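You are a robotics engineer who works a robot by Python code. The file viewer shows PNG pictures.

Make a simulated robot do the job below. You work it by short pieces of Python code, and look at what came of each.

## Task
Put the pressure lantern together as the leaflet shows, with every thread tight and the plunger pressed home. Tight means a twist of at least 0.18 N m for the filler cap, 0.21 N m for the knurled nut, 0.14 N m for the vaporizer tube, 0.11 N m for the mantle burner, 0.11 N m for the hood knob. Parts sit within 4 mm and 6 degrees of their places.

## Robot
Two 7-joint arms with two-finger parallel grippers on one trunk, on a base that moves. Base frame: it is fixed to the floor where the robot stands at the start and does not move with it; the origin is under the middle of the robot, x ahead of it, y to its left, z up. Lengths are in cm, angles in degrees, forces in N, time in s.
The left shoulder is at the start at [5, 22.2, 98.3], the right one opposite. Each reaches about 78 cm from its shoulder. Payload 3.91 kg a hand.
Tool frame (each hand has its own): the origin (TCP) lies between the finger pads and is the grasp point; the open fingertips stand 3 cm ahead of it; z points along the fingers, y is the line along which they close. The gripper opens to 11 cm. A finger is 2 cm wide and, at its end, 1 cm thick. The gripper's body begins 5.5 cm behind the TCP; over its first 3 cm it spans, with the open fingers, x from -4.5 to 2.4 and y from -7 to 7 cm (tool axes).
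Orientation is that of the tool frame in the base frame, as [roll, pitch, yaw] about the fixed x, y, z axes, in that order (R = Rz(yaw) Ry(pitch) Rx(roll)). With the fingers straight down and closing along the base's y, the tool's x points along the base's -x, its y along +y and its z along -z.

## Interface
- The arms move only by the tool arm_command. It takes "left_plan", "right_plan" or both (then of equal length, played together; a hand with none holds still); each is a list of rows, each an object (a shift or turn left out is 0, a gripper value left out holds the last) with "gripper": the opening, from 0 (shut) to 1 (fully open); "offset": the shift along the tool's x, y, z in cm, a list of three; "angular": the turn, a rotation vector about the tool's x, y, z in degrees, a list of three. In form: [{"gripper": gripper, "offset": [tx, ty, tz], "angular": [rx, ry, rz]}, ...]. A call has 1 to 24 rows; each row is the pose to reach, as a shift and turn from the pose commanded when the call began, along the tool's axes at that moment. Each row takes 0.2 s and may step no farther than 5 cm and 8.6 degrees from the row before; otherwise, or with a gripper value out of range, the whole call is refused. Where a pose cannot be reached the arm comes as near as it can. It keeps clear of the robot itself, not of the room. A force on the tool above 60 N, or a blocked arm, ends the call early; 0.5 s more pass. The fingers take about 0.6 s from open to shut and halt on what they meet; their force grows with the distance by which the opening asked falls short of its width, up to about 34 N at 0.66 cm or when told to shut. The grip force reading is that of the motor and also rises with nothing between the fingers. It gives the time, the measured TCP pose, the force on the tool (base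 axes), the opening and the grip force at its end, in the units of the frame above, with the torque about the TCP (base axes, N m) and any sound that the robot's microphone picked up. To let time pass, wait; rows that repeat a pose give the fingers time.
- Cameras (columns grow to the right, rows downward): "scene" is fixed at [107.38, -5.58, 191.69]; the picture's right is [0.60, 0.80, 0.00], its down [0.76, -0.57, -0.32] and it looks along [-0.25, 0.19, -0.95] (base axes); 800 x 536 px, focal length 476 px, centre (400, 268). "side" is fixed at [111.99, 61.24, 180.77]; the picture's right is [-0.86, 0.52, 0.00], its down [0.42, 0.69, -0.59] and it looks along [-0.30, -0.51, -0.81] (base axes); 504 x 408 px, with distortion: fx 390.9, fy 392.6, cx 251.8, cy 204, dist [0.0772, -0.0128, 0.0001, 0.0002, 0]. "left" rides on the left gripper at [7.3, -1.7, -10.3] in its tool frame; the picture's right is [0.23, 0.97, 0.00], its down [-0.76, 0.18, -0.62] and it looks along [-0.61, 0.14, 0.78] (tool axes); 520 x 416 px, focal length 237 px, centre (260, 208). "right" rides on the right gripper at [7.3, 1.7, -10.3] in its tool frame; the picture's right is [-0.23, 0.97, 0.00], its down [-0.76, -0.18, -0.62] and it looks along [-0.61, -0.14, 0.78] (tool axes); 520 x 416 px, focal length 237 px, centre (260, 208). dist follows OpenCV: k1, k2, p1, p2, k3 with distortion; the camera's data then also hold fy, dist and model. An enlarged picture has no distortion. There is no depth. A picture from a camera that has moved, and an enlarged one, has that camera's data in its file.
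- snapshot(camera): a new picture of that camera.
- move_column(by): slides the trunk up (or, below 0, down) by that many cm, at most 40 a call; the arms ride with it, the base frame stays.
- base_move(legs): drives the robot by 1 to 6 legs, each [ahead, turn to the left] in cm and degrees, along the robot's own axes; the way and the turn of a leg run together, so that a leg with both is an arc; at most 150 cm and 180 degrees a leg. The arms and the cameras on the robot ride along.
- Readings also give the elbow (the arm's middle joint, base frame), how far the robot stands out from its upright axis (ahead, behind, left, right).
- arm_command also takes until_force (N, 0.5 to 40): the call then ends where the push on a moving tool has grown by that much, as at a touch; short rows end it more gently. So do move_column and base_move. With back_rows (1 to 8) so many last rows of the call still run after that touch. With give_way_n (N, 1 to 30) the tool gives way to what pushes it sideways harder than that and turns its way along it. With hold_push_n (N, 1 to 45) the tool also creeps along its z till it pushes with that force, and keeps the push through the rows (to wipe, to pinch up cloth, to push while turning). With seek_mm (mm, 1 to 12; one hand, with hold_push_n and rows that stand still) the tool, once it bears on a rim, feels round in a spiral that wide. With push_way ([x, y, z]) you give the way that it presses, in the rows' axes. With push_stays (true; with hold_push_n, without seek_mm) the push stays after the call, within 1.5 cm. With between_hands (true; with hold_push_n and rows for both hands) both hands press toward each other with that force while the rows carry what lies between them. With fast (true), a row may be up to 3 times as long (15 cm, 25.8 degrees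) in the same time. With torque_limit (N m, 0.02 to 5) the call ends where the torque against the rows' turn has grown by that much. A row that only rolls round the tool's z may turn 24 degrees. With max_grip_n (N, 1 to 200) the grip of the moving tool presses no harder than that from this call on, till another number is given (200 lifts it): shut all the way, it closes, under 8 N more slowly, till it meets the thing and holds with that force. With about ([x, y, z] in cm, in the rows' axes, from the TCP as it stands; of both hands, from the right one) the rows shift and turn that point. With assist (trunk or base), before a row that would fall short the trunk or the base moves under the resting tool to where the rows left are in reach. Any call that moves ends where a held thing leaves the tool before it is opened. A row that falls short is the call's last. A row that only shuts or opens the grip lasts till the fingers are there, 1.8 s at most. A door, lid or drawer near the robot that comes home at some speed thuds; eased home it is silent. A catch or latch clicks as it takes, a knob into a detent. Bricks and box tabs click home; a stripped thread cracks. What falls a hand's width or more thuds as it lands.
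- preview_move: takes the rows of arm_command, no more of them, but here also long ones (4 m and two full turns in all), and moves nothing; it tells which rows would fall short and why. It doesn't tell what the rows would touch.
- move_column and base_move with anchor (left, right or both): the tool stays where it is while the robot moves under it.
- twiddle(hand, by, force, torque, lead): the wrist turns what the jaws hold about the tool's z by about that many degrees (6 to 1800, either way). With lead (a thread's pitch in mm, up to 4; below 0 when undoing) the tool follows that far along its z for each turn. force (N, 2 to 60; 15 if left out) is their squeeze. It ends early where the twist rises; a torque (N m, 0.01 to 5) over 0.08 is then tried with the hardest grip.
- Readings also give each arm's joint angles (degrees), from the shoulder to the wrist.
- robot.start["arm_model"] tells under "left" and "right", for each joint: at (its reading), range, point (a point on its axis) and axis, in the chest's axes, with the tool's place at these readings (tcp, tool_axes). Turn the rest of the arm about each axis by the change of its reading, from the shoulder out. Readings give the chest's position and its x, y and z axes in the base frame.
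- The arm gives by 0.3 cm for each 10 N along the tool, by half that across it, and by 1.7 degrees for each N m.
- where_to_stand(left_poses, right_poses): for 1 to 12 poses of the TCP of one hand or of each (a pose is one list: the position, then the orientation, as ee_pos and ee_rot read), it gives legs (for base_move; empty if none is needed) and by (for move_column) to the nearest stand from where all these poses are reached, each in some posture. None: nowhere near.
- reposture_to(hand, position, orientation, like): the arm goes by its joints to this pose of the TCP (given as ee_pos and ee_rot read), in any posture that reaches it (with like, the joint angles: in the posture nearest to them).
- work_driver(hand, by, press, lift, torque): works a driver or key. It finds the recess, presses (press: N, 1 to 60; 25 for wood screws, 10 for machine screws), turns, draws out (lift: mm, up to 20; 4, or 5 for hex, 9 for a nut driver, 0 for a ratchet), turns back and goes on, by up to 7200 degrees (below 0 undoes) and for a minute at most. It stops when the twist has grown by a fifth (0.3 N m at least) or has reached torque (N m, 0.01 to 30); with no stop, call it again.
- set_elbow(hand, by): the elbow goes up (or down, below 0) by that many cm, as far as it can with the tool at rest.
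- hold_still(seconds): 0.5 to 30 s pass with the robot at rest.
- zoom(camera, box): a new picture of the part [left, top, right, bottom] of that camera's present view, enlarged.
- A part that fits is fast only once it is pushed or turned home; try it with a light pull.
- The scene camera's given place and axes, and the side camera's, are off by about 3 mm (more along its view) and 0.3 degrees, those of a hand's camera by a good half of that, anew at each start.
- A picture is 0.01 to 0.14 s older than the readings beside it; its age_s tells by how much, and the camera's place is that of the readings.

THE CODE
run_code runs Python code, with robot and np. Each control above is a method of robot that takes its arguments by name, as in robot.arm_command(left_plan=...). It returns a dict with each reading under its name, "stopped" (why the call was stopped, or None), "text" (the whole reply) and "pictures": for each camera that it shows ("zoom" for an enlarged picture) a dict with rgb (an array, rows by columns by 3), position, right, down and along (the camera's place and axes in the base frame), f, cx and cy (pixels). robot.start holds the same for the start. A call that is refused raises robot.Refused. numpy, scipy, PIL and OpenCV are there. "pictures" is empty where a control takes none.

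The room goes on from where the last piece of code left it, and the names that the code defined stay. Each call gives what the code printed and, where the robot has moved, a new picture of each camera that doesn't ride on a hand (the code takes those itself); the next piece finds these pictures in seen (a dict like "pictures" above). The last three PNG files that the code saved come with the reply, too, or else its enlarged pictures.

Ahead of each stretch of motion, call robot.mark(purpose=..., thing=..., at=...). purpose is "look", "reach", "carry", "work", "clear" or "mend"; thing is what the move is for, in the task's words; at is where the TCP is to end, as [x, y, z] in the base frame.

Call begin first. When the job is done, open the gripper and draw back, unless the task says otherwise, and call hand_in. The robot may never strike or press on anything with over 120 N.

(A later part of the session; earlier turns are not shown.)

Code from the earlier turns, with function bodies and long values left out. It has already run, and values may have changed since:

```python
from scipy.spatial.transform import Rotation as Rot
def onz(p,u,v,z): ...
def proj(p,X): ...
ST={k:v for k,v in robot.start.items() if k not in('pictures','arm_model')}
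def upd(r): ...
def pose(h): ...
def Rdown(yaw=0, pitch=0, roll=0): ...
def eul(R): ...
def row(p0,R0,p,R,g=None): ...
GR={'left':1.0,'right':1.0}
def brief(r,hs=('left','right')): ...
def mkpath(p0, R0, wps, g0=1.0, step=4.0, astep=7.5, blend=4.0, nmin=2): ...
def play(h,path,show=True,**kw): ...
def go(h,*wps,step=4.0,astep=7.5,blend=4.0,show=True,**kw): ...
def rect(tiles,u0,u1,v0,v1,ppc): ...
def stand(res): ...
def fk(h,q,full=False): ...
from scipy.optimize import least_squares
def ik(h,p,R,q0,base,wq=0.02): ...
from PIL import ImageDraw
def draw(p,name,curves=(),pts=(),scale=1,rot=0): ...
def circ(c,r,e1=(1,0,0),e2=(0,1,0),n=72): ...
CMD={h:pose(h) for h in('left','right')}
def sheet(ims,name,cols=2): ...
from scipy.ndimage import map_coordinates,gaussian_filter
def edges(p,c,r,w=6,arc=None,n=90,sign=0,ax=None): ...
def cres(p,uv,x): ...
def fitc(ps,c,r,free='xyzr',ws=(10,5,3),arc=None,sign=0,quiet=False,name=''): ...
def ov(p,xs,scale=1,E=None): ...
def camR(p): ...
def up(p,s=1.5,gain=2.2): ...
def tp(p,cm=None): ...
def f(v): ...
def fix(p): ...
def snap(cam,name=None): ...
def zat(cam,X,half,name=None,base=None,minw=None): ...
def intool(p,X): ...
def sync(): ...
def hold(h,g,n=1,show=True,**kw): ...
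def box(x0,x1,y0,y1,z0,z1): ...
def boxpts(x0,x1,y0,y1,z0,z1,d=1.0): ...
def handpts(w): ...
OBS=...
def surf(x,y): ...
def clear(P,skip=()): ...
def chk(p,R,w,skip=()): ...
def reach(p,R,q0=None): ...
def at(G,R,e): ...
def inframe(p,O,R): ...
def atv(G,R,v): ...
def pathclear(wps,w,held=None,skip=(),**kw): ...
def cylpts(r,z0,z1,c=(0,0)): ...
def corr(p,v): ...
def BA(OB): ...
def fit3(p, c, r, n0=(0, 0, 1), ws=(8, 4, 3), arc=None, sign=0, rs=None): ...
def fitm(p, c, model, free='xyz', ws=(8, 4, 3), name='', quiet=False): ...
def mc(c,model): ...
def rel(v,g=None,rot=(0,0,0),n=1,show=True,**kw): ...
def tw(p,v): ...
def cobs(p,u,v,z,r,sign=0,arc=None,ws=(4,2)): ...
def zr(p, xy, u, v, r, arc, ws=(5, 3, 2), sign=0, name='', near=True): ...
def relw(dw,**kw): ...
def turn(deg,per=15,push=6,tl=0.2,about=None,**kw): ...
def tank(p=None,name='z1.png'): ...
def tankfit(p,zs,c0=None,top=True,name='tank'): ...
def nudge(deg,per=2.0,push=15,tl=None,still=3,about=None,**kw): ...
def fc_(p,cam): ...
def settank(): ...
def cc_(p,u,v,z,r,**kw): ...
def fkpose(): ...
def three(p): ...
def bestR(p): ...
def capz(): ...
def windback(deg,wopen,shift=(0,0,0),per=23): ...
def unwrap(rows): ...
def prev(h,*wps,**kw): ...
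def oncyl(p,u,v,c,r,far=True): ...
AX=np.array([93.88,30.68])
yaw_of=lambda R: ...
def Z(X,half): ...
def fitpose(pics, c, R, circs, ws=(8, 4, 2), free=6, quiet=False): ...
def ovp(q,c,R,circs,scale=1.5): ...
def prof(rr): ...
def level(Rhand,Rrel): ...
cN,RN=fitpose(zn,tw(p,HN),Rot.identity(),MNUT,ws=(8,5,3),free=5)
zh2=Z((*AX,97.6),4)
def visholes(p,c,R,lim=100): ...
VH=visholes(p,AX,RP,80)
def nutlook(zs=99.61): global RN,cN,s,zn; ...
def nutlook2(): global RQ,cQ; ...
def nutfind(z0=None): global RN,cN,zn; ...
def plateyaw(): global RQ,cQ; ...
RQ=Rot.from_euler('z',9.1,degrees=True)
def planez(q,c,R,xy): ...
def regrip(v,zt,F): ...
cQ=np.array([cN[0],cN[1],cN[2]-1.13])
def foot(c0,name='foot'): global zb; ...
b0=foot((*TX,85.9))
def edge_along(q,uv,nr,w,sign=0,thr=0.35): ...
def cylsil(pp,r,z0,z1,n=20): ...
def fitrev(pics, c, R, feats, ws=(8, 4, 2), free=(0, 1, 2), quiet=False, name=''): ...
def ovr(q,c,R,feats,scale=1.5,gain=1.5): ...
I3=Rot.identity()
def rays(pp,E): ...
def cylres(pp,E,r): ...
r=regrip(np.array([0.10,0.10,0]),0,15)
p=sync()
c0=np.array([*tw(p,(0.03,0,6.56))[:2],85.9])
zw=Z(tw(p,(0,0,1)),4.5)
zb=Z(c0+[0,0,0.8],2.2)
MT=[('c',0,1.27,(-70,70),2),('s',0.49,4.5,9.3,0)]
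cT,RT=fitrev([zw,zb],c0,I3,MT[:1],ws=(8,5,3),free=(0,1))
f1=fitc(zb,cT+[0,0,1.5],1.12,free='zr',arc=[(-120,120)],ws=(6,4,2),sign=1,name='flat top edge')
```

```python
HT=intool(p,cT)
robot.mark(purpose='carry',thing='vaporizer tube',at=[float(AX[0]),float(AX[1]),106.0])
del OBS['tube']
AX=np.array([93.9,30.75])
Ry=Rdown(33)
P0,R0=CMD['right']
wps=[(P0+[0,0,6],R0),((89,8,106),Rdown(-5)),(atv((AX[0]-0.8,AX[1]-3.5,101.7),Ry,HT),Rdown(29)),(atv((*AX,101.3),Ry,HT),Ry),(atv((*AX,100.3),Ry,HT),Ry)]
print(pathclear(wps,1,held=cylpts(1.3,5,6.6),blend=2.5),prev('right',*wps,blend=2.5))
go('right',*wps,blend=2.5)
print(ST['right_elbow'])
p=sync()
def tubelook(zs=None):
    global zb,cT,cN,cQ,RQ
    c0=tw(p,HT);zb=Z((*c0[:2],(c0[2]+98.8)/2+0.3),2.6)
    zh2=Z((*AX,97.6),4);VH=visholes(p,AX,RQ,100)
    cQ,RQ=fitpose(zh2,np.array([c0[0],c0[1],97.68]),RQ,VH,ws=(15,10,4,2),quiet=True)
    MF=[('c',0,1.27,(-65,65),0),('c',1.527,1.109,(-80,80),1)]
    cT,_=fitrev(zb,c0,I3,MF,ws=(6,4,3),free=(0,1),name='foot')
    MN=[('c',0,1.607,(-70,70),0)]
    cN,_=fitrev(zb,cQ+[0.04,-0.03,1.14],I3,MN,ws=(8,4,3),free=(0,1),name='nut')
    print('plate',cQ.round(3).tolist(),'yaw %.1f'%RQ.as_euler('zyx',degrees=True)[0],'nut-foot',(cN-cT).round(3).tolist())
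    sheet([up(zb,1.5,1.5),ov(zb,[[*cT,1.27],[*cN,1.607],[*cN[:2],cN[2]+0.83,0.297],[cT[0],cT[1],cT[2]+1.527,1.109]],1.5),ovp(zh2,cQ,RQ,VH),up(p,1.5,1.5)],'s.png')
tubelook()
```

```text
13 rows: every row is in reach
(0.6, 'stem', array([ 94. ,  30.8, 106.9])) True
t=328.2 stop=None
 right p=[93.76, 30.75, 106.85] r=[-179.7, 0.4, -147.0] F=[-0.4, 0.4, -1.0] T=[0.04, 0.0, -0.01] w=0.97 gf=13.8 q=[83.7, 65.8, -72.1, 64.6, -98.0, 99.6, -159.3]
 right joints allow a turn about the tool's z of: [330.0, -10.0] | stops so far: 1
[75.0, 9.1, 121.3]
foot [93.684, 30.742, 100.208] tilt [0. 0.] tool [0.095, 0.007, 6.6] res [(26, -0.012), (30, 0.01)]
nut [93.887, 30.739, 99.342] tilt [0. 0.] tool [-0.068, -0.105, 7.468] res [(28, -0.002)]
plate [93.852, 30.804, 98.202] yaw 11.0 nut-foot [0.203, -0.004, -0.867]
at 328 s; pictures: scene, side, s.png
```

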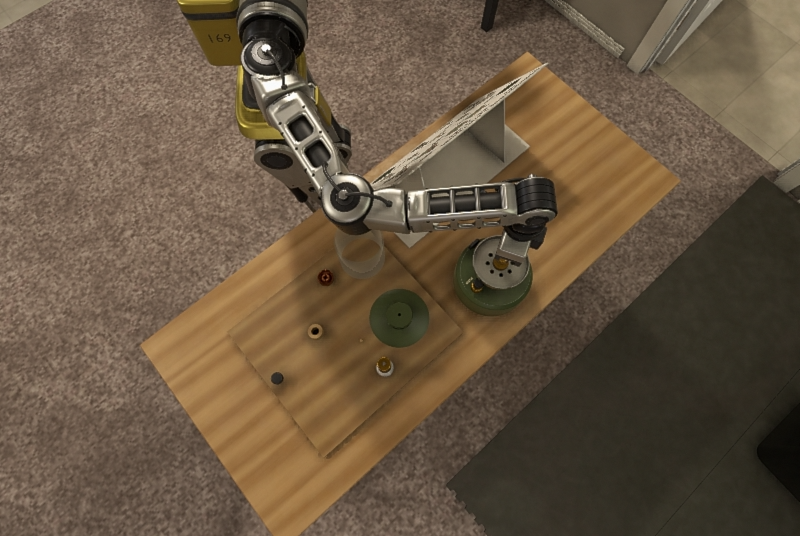

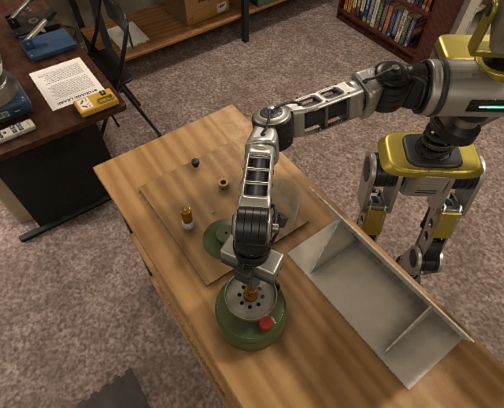

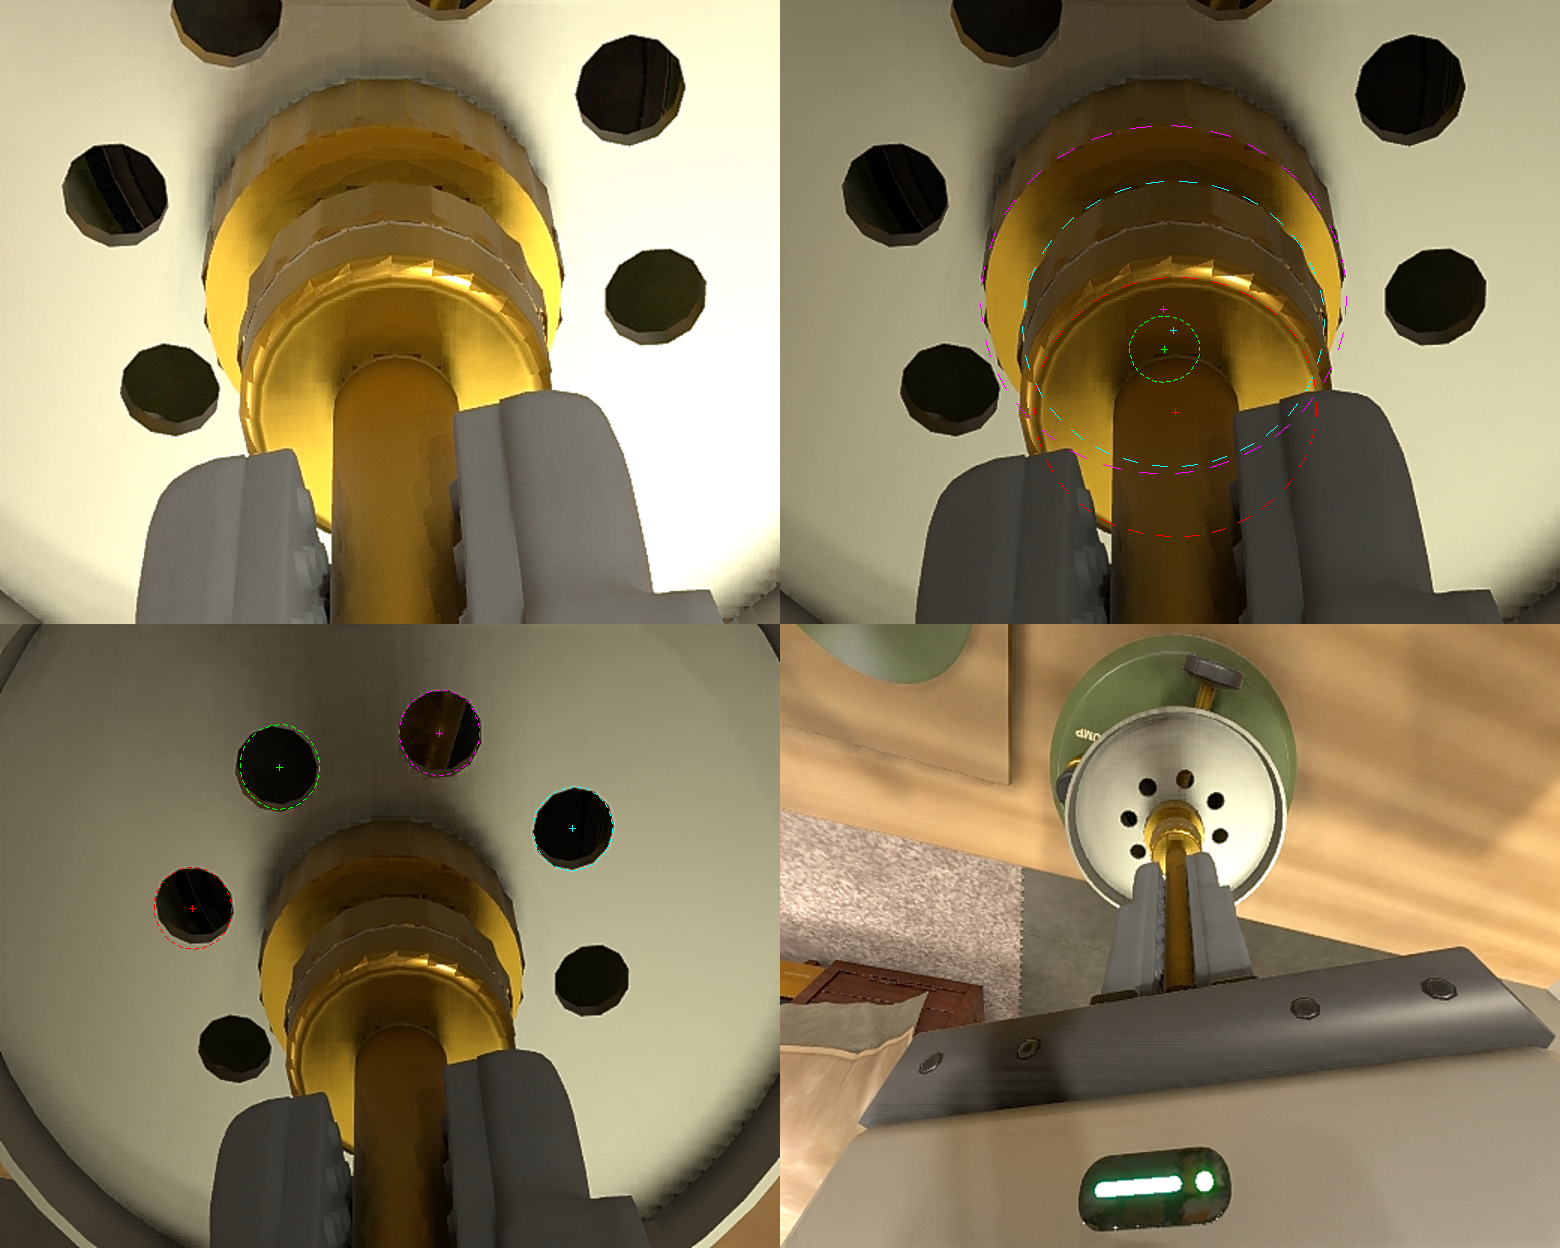

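```python
PYAW=9.0
def platefit(lim=125,rim=False):
    global cQ,RQ,zh2,VH
    RQ=Rot.from_euler('z',PYAW,degrees=True)
    zh2=Z((*AX,97.6),4);VH=visholes(p,AX,RQ,lim)
    g=gaussian_filter(zh2['rgb'].astype(float).sum(2),2);best=None
    inn=np.vstack([RQ.apply(m[0])+circ((0,0,0),0.38,n=12) for m in VH]);out=np.vstack([RQ.apply(m[0])+circ((0,0,0),0.6,n=12) for m in VH])
    for dx in np.arange(-.6,.61,.05):
        for dy in np.arange(-.6,.61,.05):
            c=np.array([AX[0]+dx,AX[1]+dy,97.68]);a_=proj(zh2,inn+c);b_=proj(zh2,out+c)
            sc=map_coordinates(g,[b_[:,1],b_[:,0]],order=1,mode='nearest').mean()-map_coordinates(g,[a_[:,1],a_[:,0]],order=1,mode='nearest').mean()
            if best is None or sc>best[0]: best=(sc,c)
    cQ,RQ=fitpose(zh2,best[1],RQ,VH,ws=(5,3),free=3,quiet=True)
    cQ,RQ=fitpose(zh2,cQ,RQ,VH,ws=(3,2))
    print('plate yaw %.1f'%RQ.as_euler('zyx',degrees=True)[0])
def tubelook(lim=125):
    global zb,cT,cN
    platefit(lim)
    c0=tw(p,HT);zb=Z((*c0[:2],(c0[2]+98.8)/2+0.3),2.6)
    MF=[('c',0,1.27,(-65,65),0),('c',1.527,1.109,(-80,80),1)]
    cT,_=fitrev(zb,c0,I3,MF,ws=(6,4,3),free=(0,1),name='foot')
    MN=[('c',0,1.607,(-85,85),0)]
    cN,_=fitrev(zb,cQ+[0.04,-0.03,1.14],I3,MN,ws=(6,4,3),free=(0,1),name='nut')
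    print('nut-plate',(cN-cQ).round(3).tolist(),'nut-foot',(cN-cT).round(3).tolist())
    sheet([up(zb,1.5,1.5),ov(zb,[[*cT,1.27],[*cN,1.607],[*cN[:2],cN[2]+0.83,0.297],[cT[0],cT[1],cT[2]+1.527,1.109]],1.5),ovp(zh2,cQ,RQ,VH),up(p,1.5,1.5)],'s.png')
tubelook()
```

```text
centre [93.967, 30.838, 97.684] normal deg [0.   0.05] med 0.0044 p80 0.0075 [30, 30, 30, 30, 30, 30]
plate yaw 8.8
foot [93.684, 30.743, 100.208] tilt [0. 0.] tool [0.095, 0.008, 6.6] res [(26, -0.013), (30, 0.009)]
nut [94.049, 30.793, 98.824] tilt [0. 0.] tool [-0.231, -0.146, 7.986] res [(34, 0.001)]
nut-plate [0.082, -0.044, 1.14] nut-foot [0.366, 0.05, -1.384]
at 328 s; pictures: s.png
```

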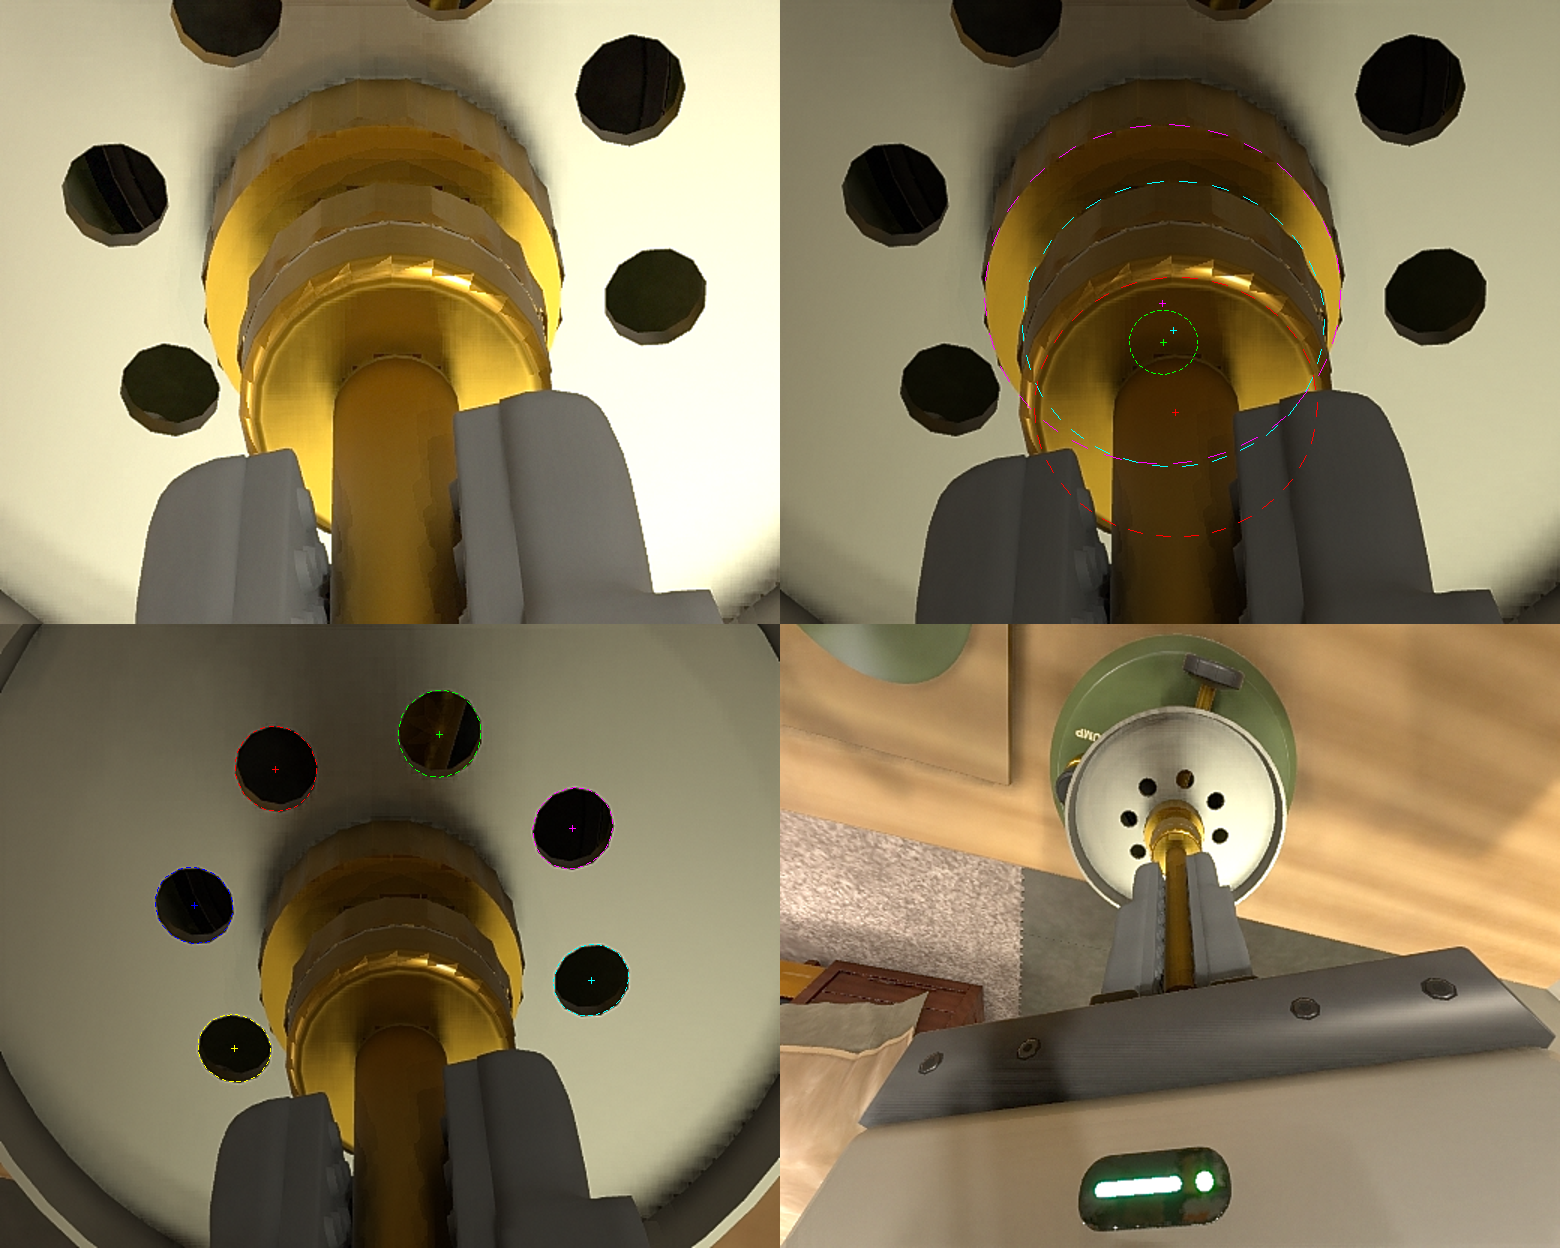

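```python
HT=np.array([0.085,0.005,6.6])
print(np.degrees(p['Rt'].apply([0,0,1])[:2]))
Ry=Rdown(yaw_of(p['Rt']))
go('right',(atv((cN[0],cN[1],cN[2]+1.05),Ry,HT),Ry),step=0.3,until_force=2)
p=sync();tubelook()
print(np.degrees(p['Rt'].apply([0,0,1])[:2]))
```

```text
[0.36 0.1 ]
t=329.5 stop=None
 right p=[94.14, 31.02, 106.5] r=[179.8, -0.3, -147.1] F=[0.0, -0.4, -0.9] T=[0.01, 0.01, -0.05] w=0.97 gf=13.4 q=[83.7, 64.2, -72.2, 61.2, -98.1, 99.5, -160.9]
 right joints allow a turn about the tool's z of: [330.0, -10.0] | stops so far: 1
centre [93.99, 30.9, 97.749] normal deg [-0.11  0.13] med 0.0045 p80 0.0069 [30, 30, 30, 30, 30, 30]
plate yaw 8.8
foot [94.15, 31.079, 99.901] tilt [0. 0.] tool [0.078, 0.005, 6.6] res [(26, -0.006), (30, 0.007)]
nut [94.067, 30.855, 98.889] tilt [0. 0.] tool [0.264, -0.139, 7.613] res [(34, -0.001)]
nut-plate [0.077, -0.044, 1.14] nut-foot [-0.083, -0.224, -1.012]
[-0.29 -0.09]
at 330 s; pictures: scene, side, s.png
```

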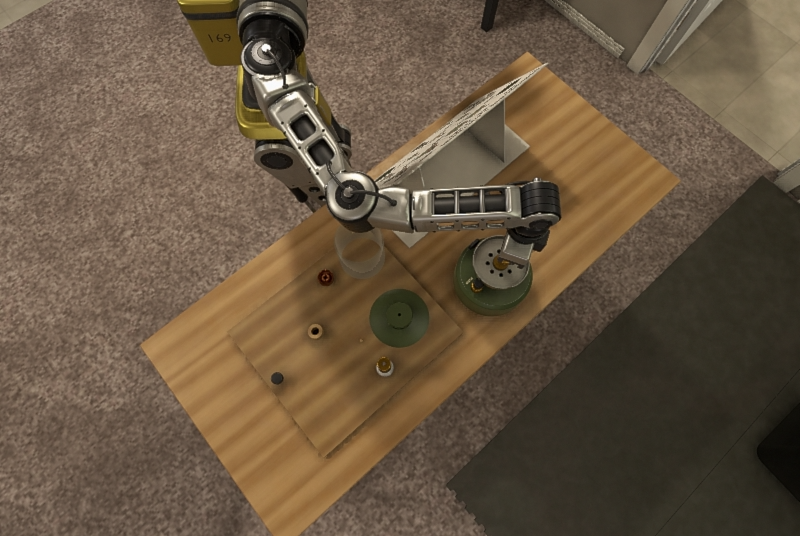

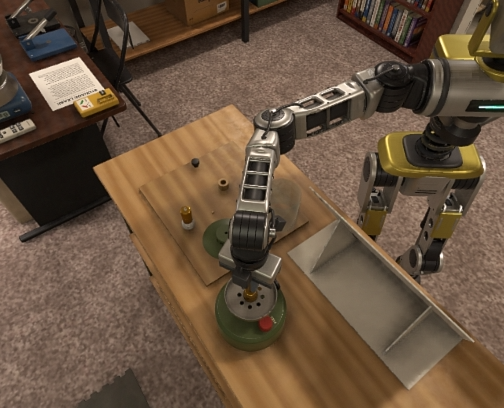

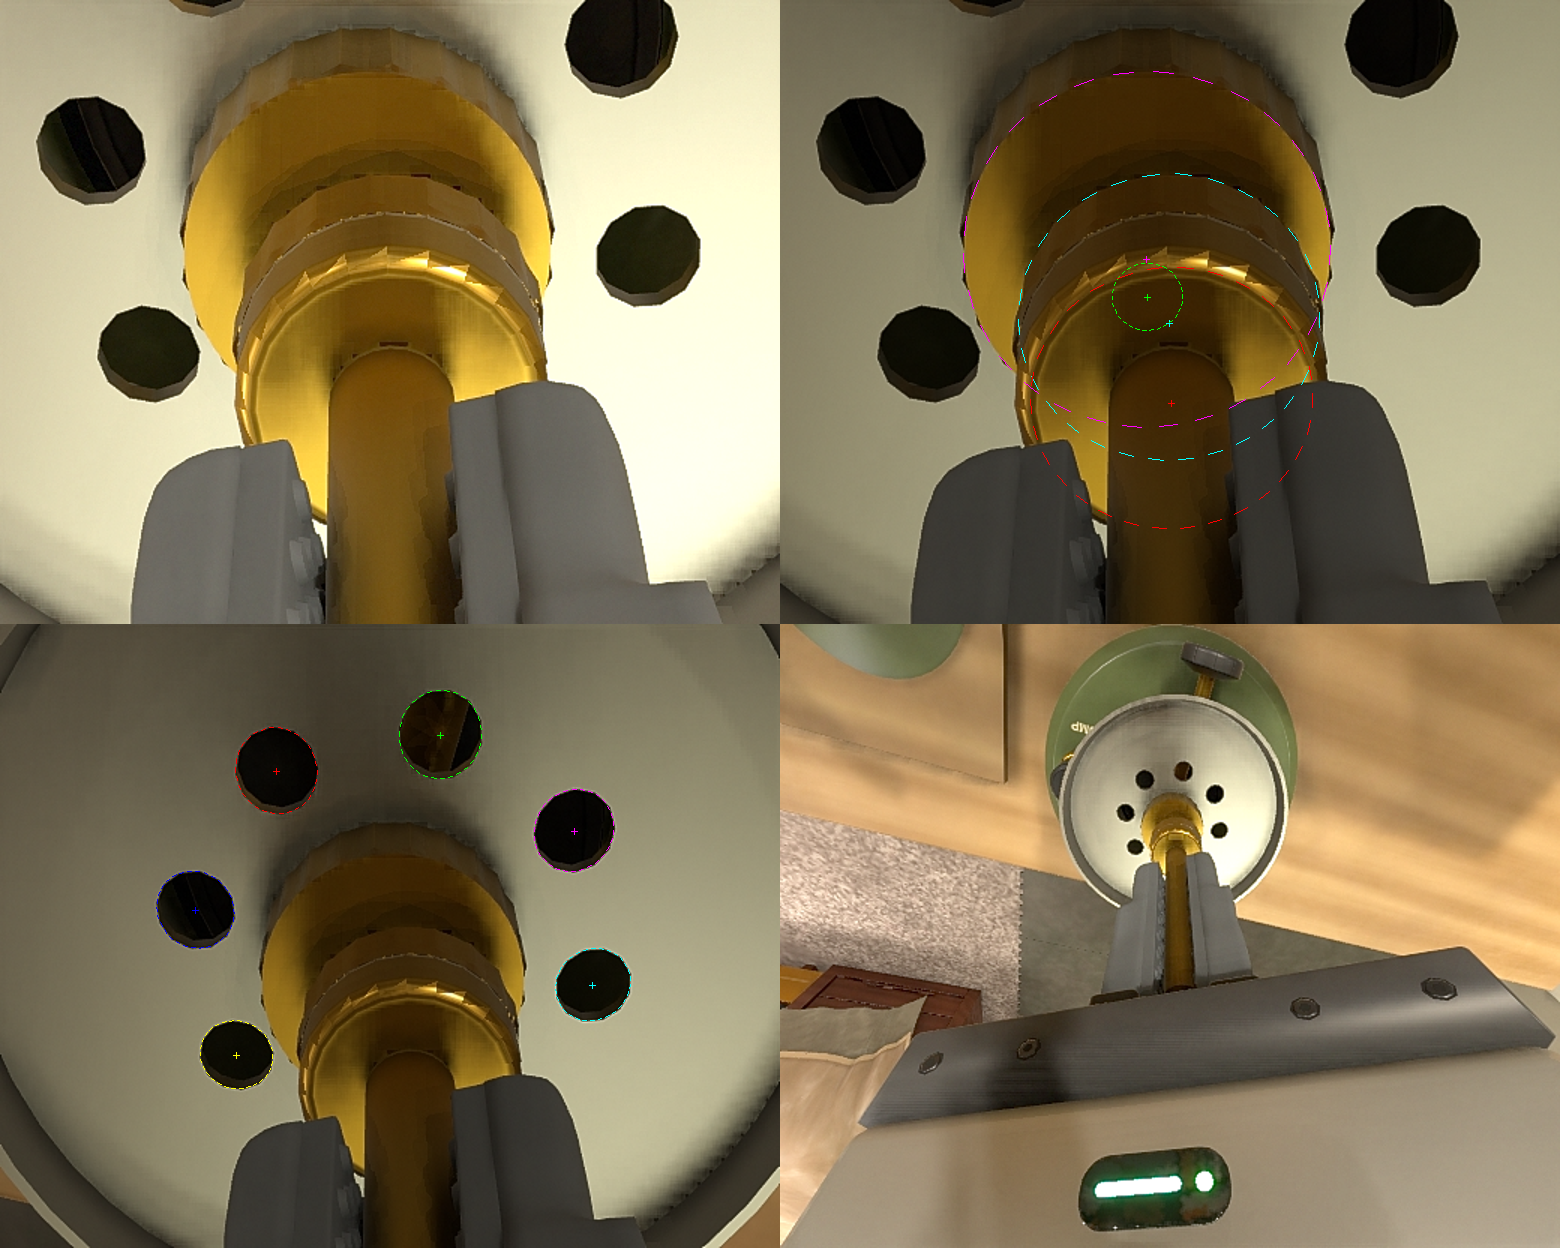

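```python
P0,R0=CMD['right']
dxy=np.array([-0.07,-0.19,0])
go('right',(P0+dxy+[0,0,-0.05],R0),(P0+dxy+[0,0,-1.1],R0),step=0.15,blend=0.02,until_force=2.5)
p=sync();tubelook()
```

```text
t=331.1 stop=stopped in row 6 (right hand): the force on the tool changed by as much as was asked; the commanded pose now lies on the row's line, as far along as the tool got
 right p=[94.11, 30.93, 106.32] r=[179.9, 0.0, -147.1] F=[-3.3, -0.9, -3.0] T=[0.14, -0.22, 0.01] w=0.97 gf=13.4 q=[83.2, 64.9, -72.2, 62.4, -98.0, 98.8, -160.5]
 right joints allow a turn about the tool's z of: [330.0, -10.0] | stops so far: 1 | stopped in row 6 (right hand): the force on the tool changed by as much as was asked; the commanded pose now lies on the row's line, as far along as the tool got
centre [93.962, 30.941, 97.741] normal deg [-0.01  0.26] med 0.0041 p80 0.0075 [30, 30, 30, 30, 30, 30]
plate yaw 8.4
foot [93.99, 30.879, 99.672] tilt [0. 0.] tool [0.114, 0.0, 6.6] res [(26, -0.006), (30, 0.008)]
nut [94.046, 30.896, 98.881] tilt [0. 0.] tool [0.058, -0.016, 7.391] res [(34, -0.0)]
nut-plate [0.084, -0.044, 1.14] nut-foot [0.056, 0.017, -0.791]
at 331 s; pictures: scene, side, s.png
```

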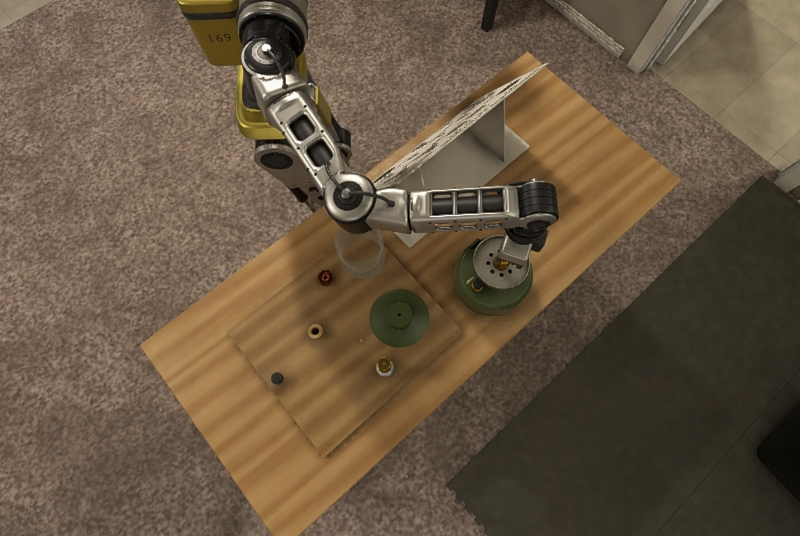

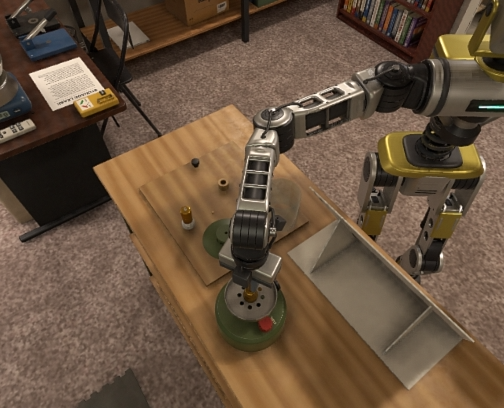

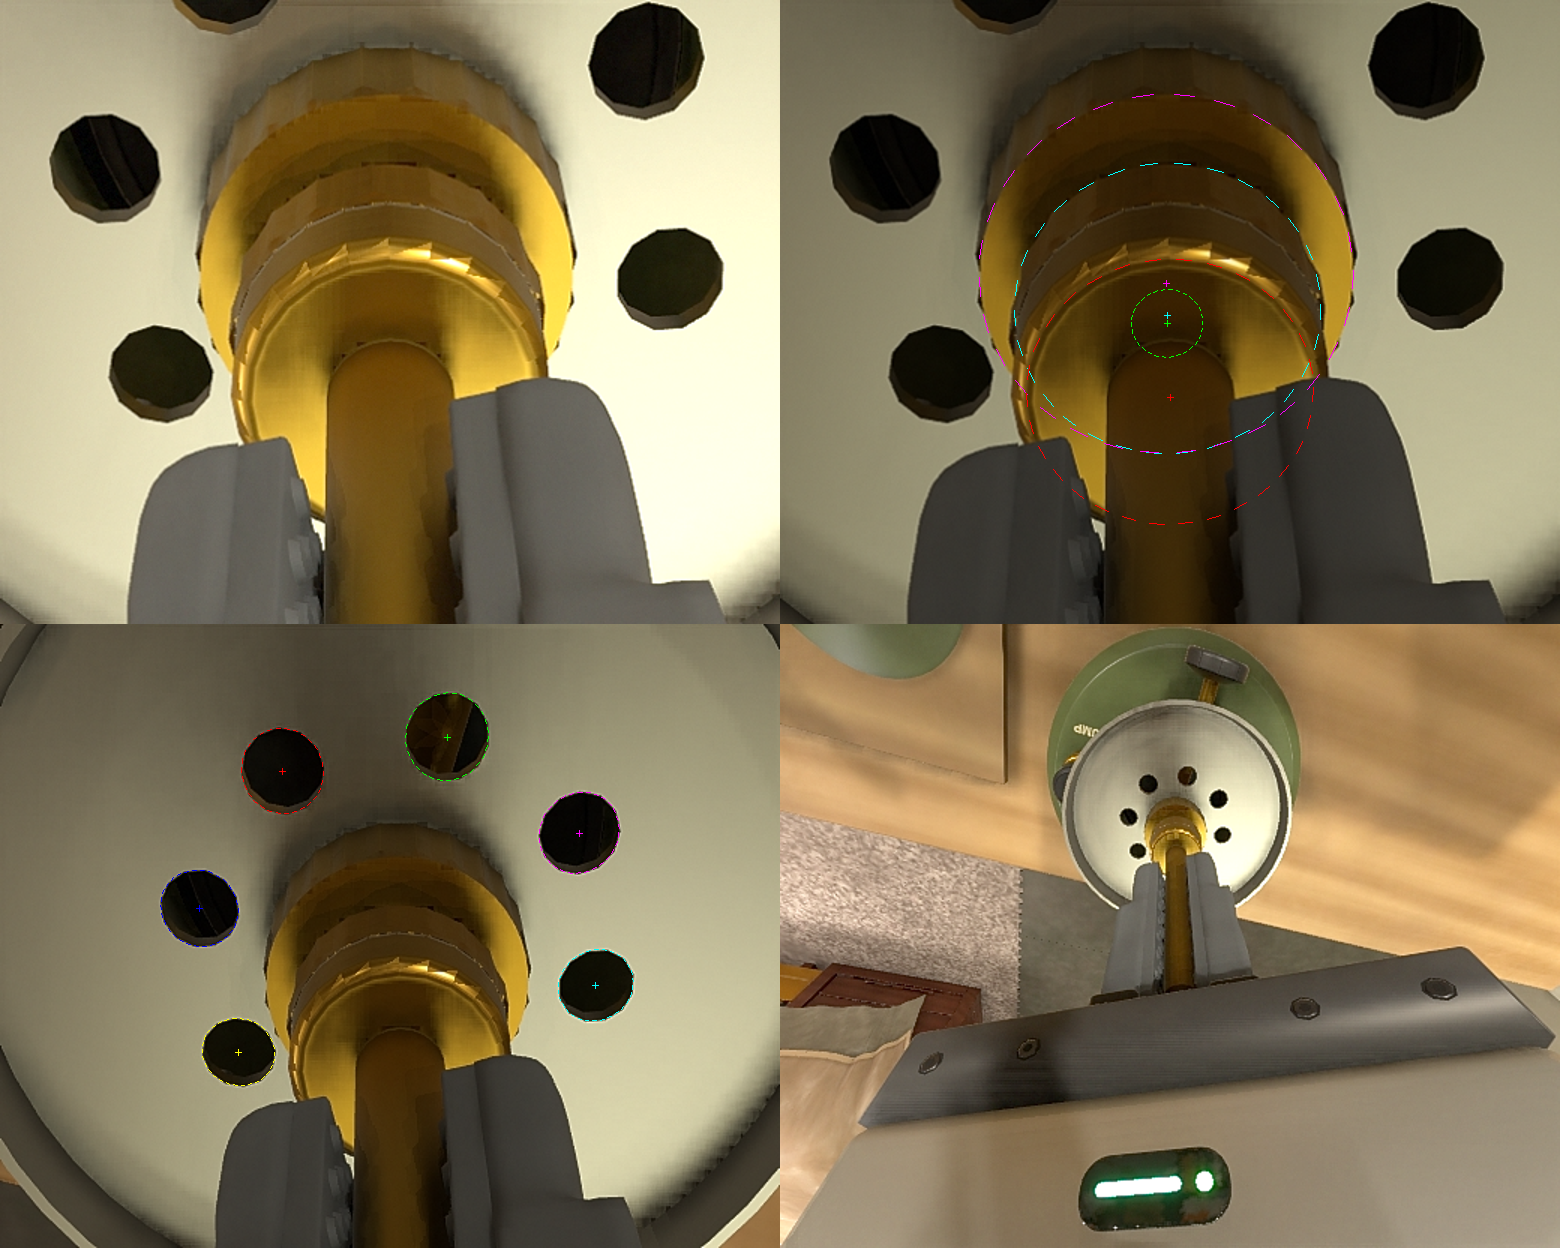

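```python
robot.mark(purpose='work',thing='vaporizer tube',at=[float(AX[0]),float(AX[1]),105.4])
def ease(dz=0.0,k=1.0,F0=(0,0,0),**kw):
    R=Rot.from_euler('xyz',ST['right_ee_rot'],degrees=True)
    F=np.array(ST['right_wrist_force'])-F0;T=np.array(ST['right_ft_torque'])
    d=np.array([F[0]*0.015*k,F[1]*0.015*k,dz]);a=np.array([T[0],T[1],0])*1.7*k
    return rel(R.inv().apply(d),rot=R.inv().apply(a),**kw)
r=ease(-0.12,k=1.2)
r=turn(300,per=13,push=4,tl=0.13,about=(0.06,0,0))
print(ST['right_elbow'])
p=sync();tubelook()
```

```text
t=331.6 stop=None
 right p=[94.08, 30.92, 106.31] r=[180.0, 0.1, -147.1] F=[0.4, 0.4, -1.6] T=[0.01, -0.07, -0.01] w=0.97 gf=14.0 q=[83.1, 65.2, -72.1, 62.9, -98.0, 98.8, -160.3]
 right joints allow a turn about the tool's z of: [330.0, -10.0] | stops so far: 1
t=336.9 stop=None
 right p=[93.92, 30.84, 106.07] r=[180.0, 0.0, -87.0] F=[0.3, 0.8, 3.4] T=[0.02, 0.01, 0.03] w=0.97 gf=13.2 q=[74.8, 63.3, -58.2, 62.7, -104.7, 102.8, 138.9]
 right joints allow a turn about the tool's z of: [30.0, -310.0] | stops so far: 1
[75.15, 9.71, 119.34]
centre [93.941, 30.937, 97.682] normal deg [-0.17 -0.  ] med 0.0042 p80 0.0066 [30, 30, 30, 30, 30, 30]
plate yaw 8.5
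foot [93.991, 30.849, 99.5] tilt [0. 0.] tool [0.085, -0.0, 6.6] res [(26, -0.006), (31, 0.004)]
nut [93.997, 30.904, 98.822] tilt [0. 0.] tool [0.03, -0.008, 7.278] res [(34, -0.0)]
nut-plate [0.056, -0.032, 1.14] nut-foot [0.006, 0.055, -0.678]
at 337 s; pictures: scene, side, s.png
```

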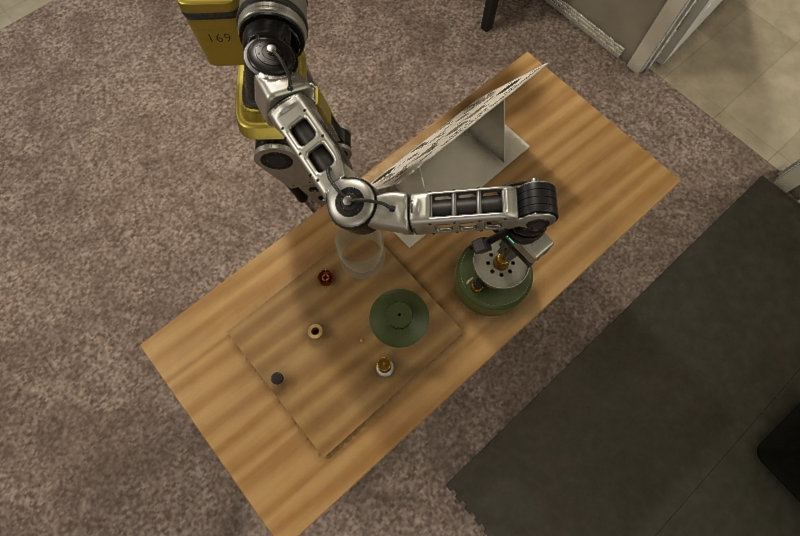

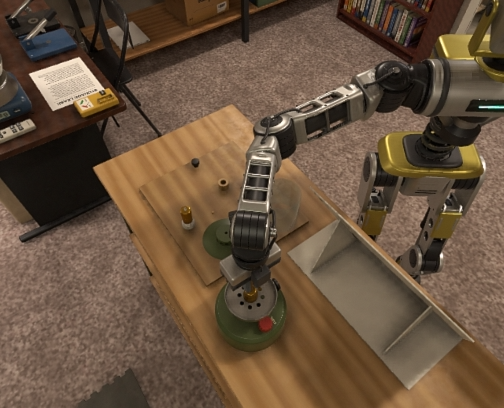

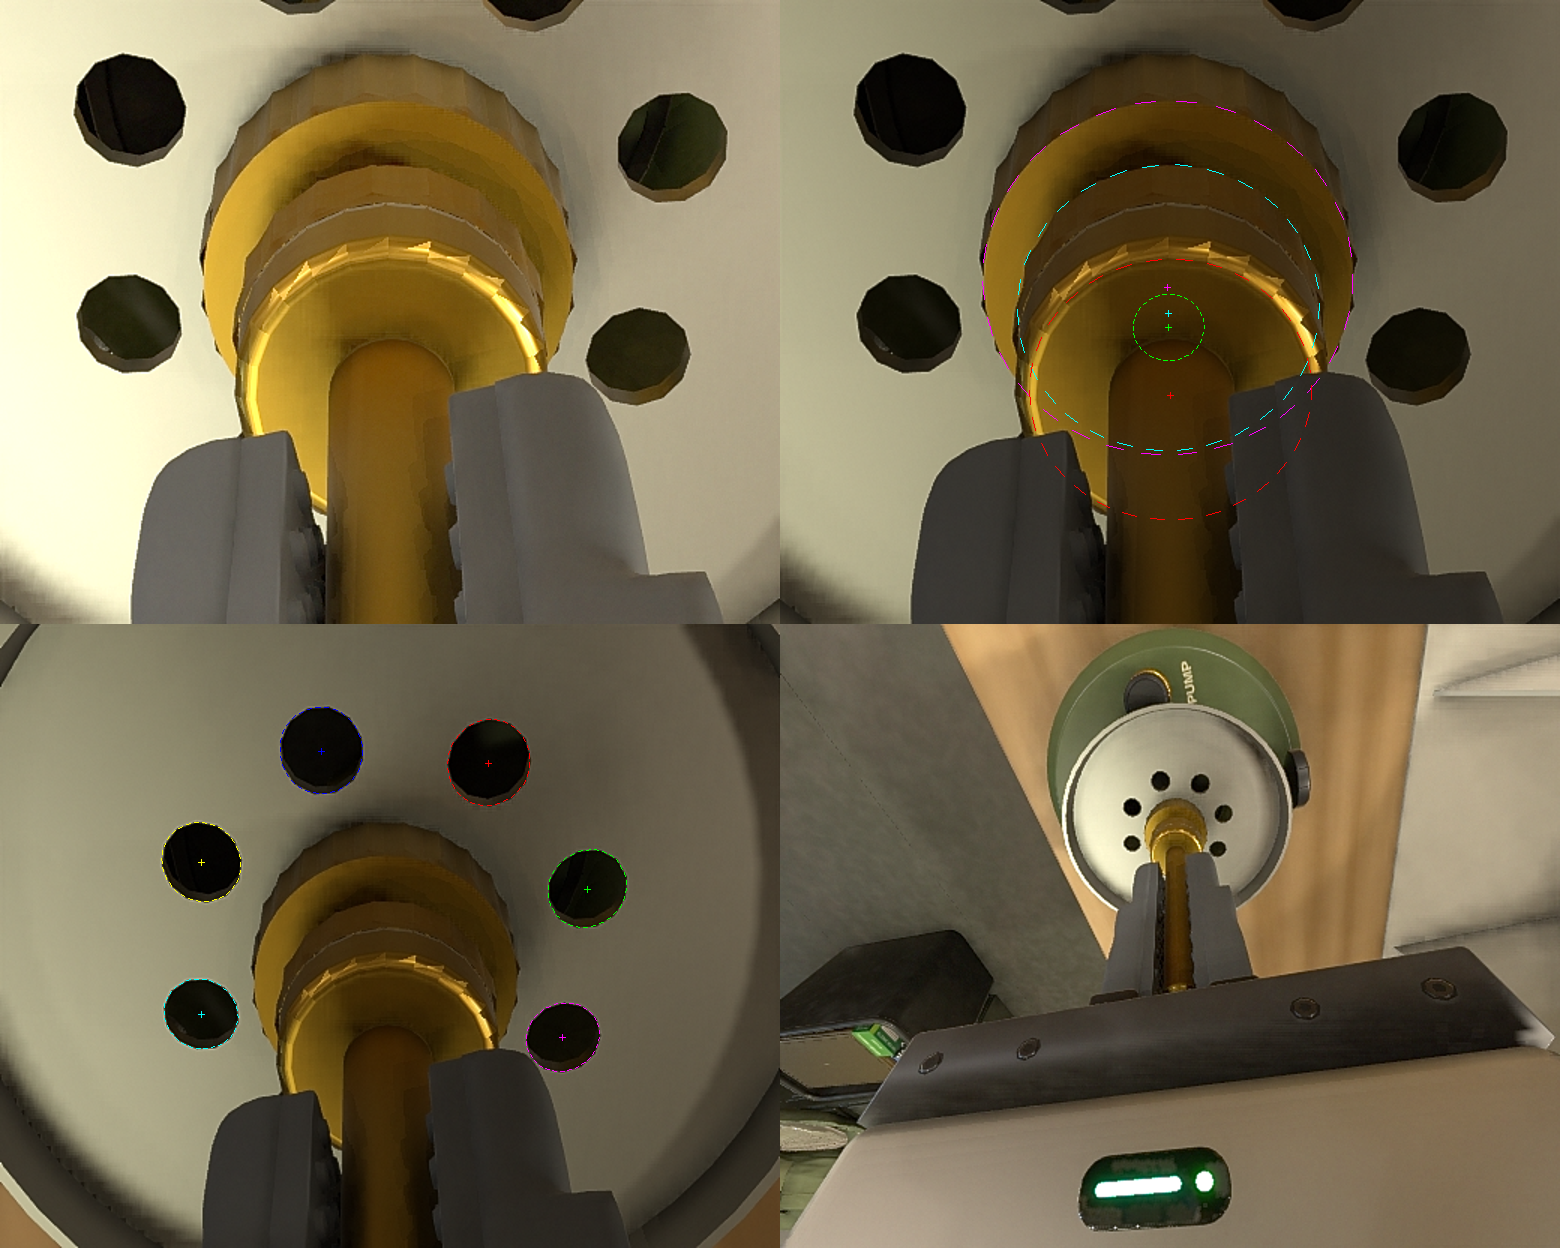

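```python
AX=np.array([93.97,30.85]);PYAW=8.5
MF=[('c',0,1.27,(-65,65),0),('c',1.527,1.109,(-80,80),1)]
def tubegap(g0,pic=True):
    global cT,cN,zb
    platefit()
    zb=Z((*cQ[:2],cQ[2]+2.0),2.6)
    cN,_=fitrev(zb,cQ+[0.07,-0.04,1.14],I3,[('c',0,1.607,(-85,85),0)],ws=(6,4,3),free=(0,1),quiet=True)
    cT,_=fitrev(zb,cN+[0,0,g0],I3,MF,ws=(8,5,3),free=(2,),name='foot')
    g=cT[2]-cN[2];print('gap %.3f'%g)
    if pic: sheet([up(p,1.5,1.5),ov(zb,[[*cT,1.27],[*cN,1.607],[cT[0],cT[1],cT[2]+1.527,1.109]],1.5)],'s.png')
    return g
def regrip_axis(c,F,dz=0.0):
    # bring the tool's z onto the vertical through c, then shut
    Rg=Rdown(yaw_of(p['Rt']));a=(p['Rt'].inv()*Rg).as_rotvec(degrees=True)*0.7;a[2]=0
    v=intool(p,(c[0],c[1],p['tcp'][2]));o=[float(v[0]*0.85-0.02),float(v[1]*0.85),float(dz)]
    print('regrip',np.round(o,2),a.round(2))
    assert np.hypot(v[0],v[1])<0.5
    rw={'offset':o,'angular':[float(x) for x in a]}
    r=upd(robot.arm_command(right_plan=[rw,dict(rw,gripper=0.0)],max_grip_n=F));GR['right']=0.0;return r
g=tubegap(0.6)
for k in range(3):
    r=windback(303 if k==0 else 322,2.2,shift=(0,0,-0.19))
    if r['stopped']: break
    p=sync();g=tubegap(g,False)
    r=regrip_axis(cN,14);print(r['right_wrist_force'],r['right_ft_torque'],r['right_gripper_width'])
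    r=turn(322,per=18,push=4,tl=0.12)
    p=sync();g=tubegap(g-0.11)
    print(ST['right_elbow'])
    if r['stopped'] or g<0.2: break
```

```text
centre [93.941, 30.937, 97.683] normal deg [-0.13 -0.05] med 0.0044 p80 0.0071 [30, 30, 30, 30, 30, 30]
plate yaw 8.5
foot [93.997, 30.904, 99.351] tilt [0. 0.] tool [0.03, -0.01, 6.749] res [(26, -0.002), (32, 0.002)]
gap 0.528
t=340.4 stop=None
 right p=[94.01, 30.78, 106.29] r=[179.8, 0.1, -144.0] F=[0.0, -0.5, -0.1] T=[0.02, 0.03, 0.01] w=2.16 gf=0.1 q=[79.7, 64.9, -66.5, 63.2, -100.3, 100.2, -163.5]
 right joints allow a turn about the tool's z of: [330.0, -10.0] | stops so far: 1
centre [93.906, 30.787, 97.779] normal deg [0.02 0.21] med 0.0039 p80 0.0072 [30, 30, 30, 30, 30, 30]
plate yaw 8.4
foot [93.986, 30.745, 99.451] tilt [0. 0.] tool [-0.05, -0.053, 6.859] res [(26, -0.003), (30, 0.009)]
gap 0.532
regrip [-0.08 -0.03  0.  ] [0.12 0.09 0.  ]
[-0.3, -0.1, 0.5] [0.0, 0.01, 0.03] 0.96
t=345.6 stop=None
 right p=[94.0, 30.96, 105.91] r=[-179.9, -0.1, -106.3] F=[-1.1, 1.7, 3.3] T=[0.05, 0.0, 0.01] w=0.95 gf=18.8 q=[70.2, 61.8, -49.9, 62.5, -109.2, 105.2, 157.2]
 right joints allow a turn about the tool's z of: [10.0, -330.0] | stops so far: 1
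centre [93.814, 30.975, 97.598] normal deg [-0.02  0.03] med 0.0044 p80 0.0068 [30, 30, 30, 30, 30]
plate yaw 8.3
foot [93.885, 30.942, 99.148] tilt [0. 0.] tool [-0.001, -0.004, 6.772] res [(26, -0.004), (31, 0.008)]
gap 0.410
[75.42, 10.59, 118.3]
t=349.2 stop=None
 right p=[94.11, 30.88, 106.12] r=[-179.7, 0.2, -143.7] F=[0.5, 0.1, 0.0] T=[-0.02, 0.01, -0.03] w=2.17 gf=0.1 q=[78.1, 64.3, -64.0, 62.9, -102.1, 101.2, -164.0]
 right joints allow a turn about the tool's z of: [340.0, 0.0] | stops so far: 1
centre [93.944, 30.933, 97.802] normal deg [-0.07  0.16] med 0.0040 p80 0.0073 [30, 30, 30, 30, 30, 30]
plate yaw 8.4
foot [94.024, 30.89, 99.358] tilt [0. 0.] tool [-0.039, 0.103, 6.877] res [(26, -0.003), (30, 0.007)]
gap 0.417
regrip [-0.06  0.05  0.  ] [-0.25  0.03  0.  ]
[-0.4, 0.5, 0.2] [0.02, -0.04, 0.05] 0.95
t=354.3 stop=None
 right p=[94.08, 30.94, 105.91] r=[-180.0, -0.1, -106.1] F=[-1.1, 0.4, 3.2] T=[-0.08, 0.12, -0.01] w=0.94 gf=20.1 q=[68.5, 60.8, -46.4, 62.2, -111.3, 106.3, 156.5]
 right joints allow a turn about the tool's z of: [20.0, -330.0] | stops so far: 1
centre [94.044, 30.999, 97.743] normal deg [-0.17  0.06] med 0.0044 p80 0.0069 [30, 30, 30, 30, 30]
plate yaw 8.2
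foot [94.111, 30.965, 99.188] tilt [0. 0.] tool [0.055, -0.008, 6.874] res [(25, -0.005), (30, 0.01)]
gap 0.305
[75.12, 10.7, 117.8]
t=358.1 stop=None
 right p=[94.13, 30.89, 105.87] r=[-179.9, 0.2, -143.8] F=[0.0, 0.9, -0.4] T=[0.0, -0.01, 0.02] w=2.17 gf=0.0 q=[77.1, 64.0, -62.6, 62.7, -102.6, 101.0, -164.1]
 right joints allow a turn about the tool's z of: [340.0, 0.0] | stops so far: 1
centre [93.972, 30.988, 97.76] normal deg [-0.11  0.06] med 0.0043 p80 0.0070 [30, 30, 30, 30, 30, 30]
plate yaw 8.2
foot [94.05, 30.943, 99.195] tilt [0. 0.] tool [0.09, 0.017, 6.838] res [(26, -0.007), (31, 0.007)]
gap 0.294
regrip [0.02 0.01 0.  ] [-0.02  0.23  0.  ]
[-0.8, -0.1, 0.1] [-0.02, 0.04, 0.05] 0.95
t=363.2 stop=None
 right p=[94.08, 31.01, 105.89] r=[179.9, -0.1, -106.2] F=[0.4, 0.4, 6.2] T=[-0.06, 0.03, 0.05] w=0.94 gf=20.4 q=[67.5, 60.5, -44.7, 62.4, -112.3, 106.7, 156.5]
 right joints allow a turn about the tool's z of: [20.0, -330.0] | stops so far: 1
centre [94.028, 31.068, 97.721] normal deg [-0.11  0.14] med 0.0041 p80 0.0074 [30, 30, 30, 30, 30]
plate yaw 8.2
foot [94.097, 31.039, 99.057] tilt [0. 0.] tool [-0.004, -0.008, 6.841] res [(26, -0.006), (30, 0.006)]
gap 0.196
[75.27, 10.59, 117.23]
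at 363 s; pictures: scene, side, s.png
```

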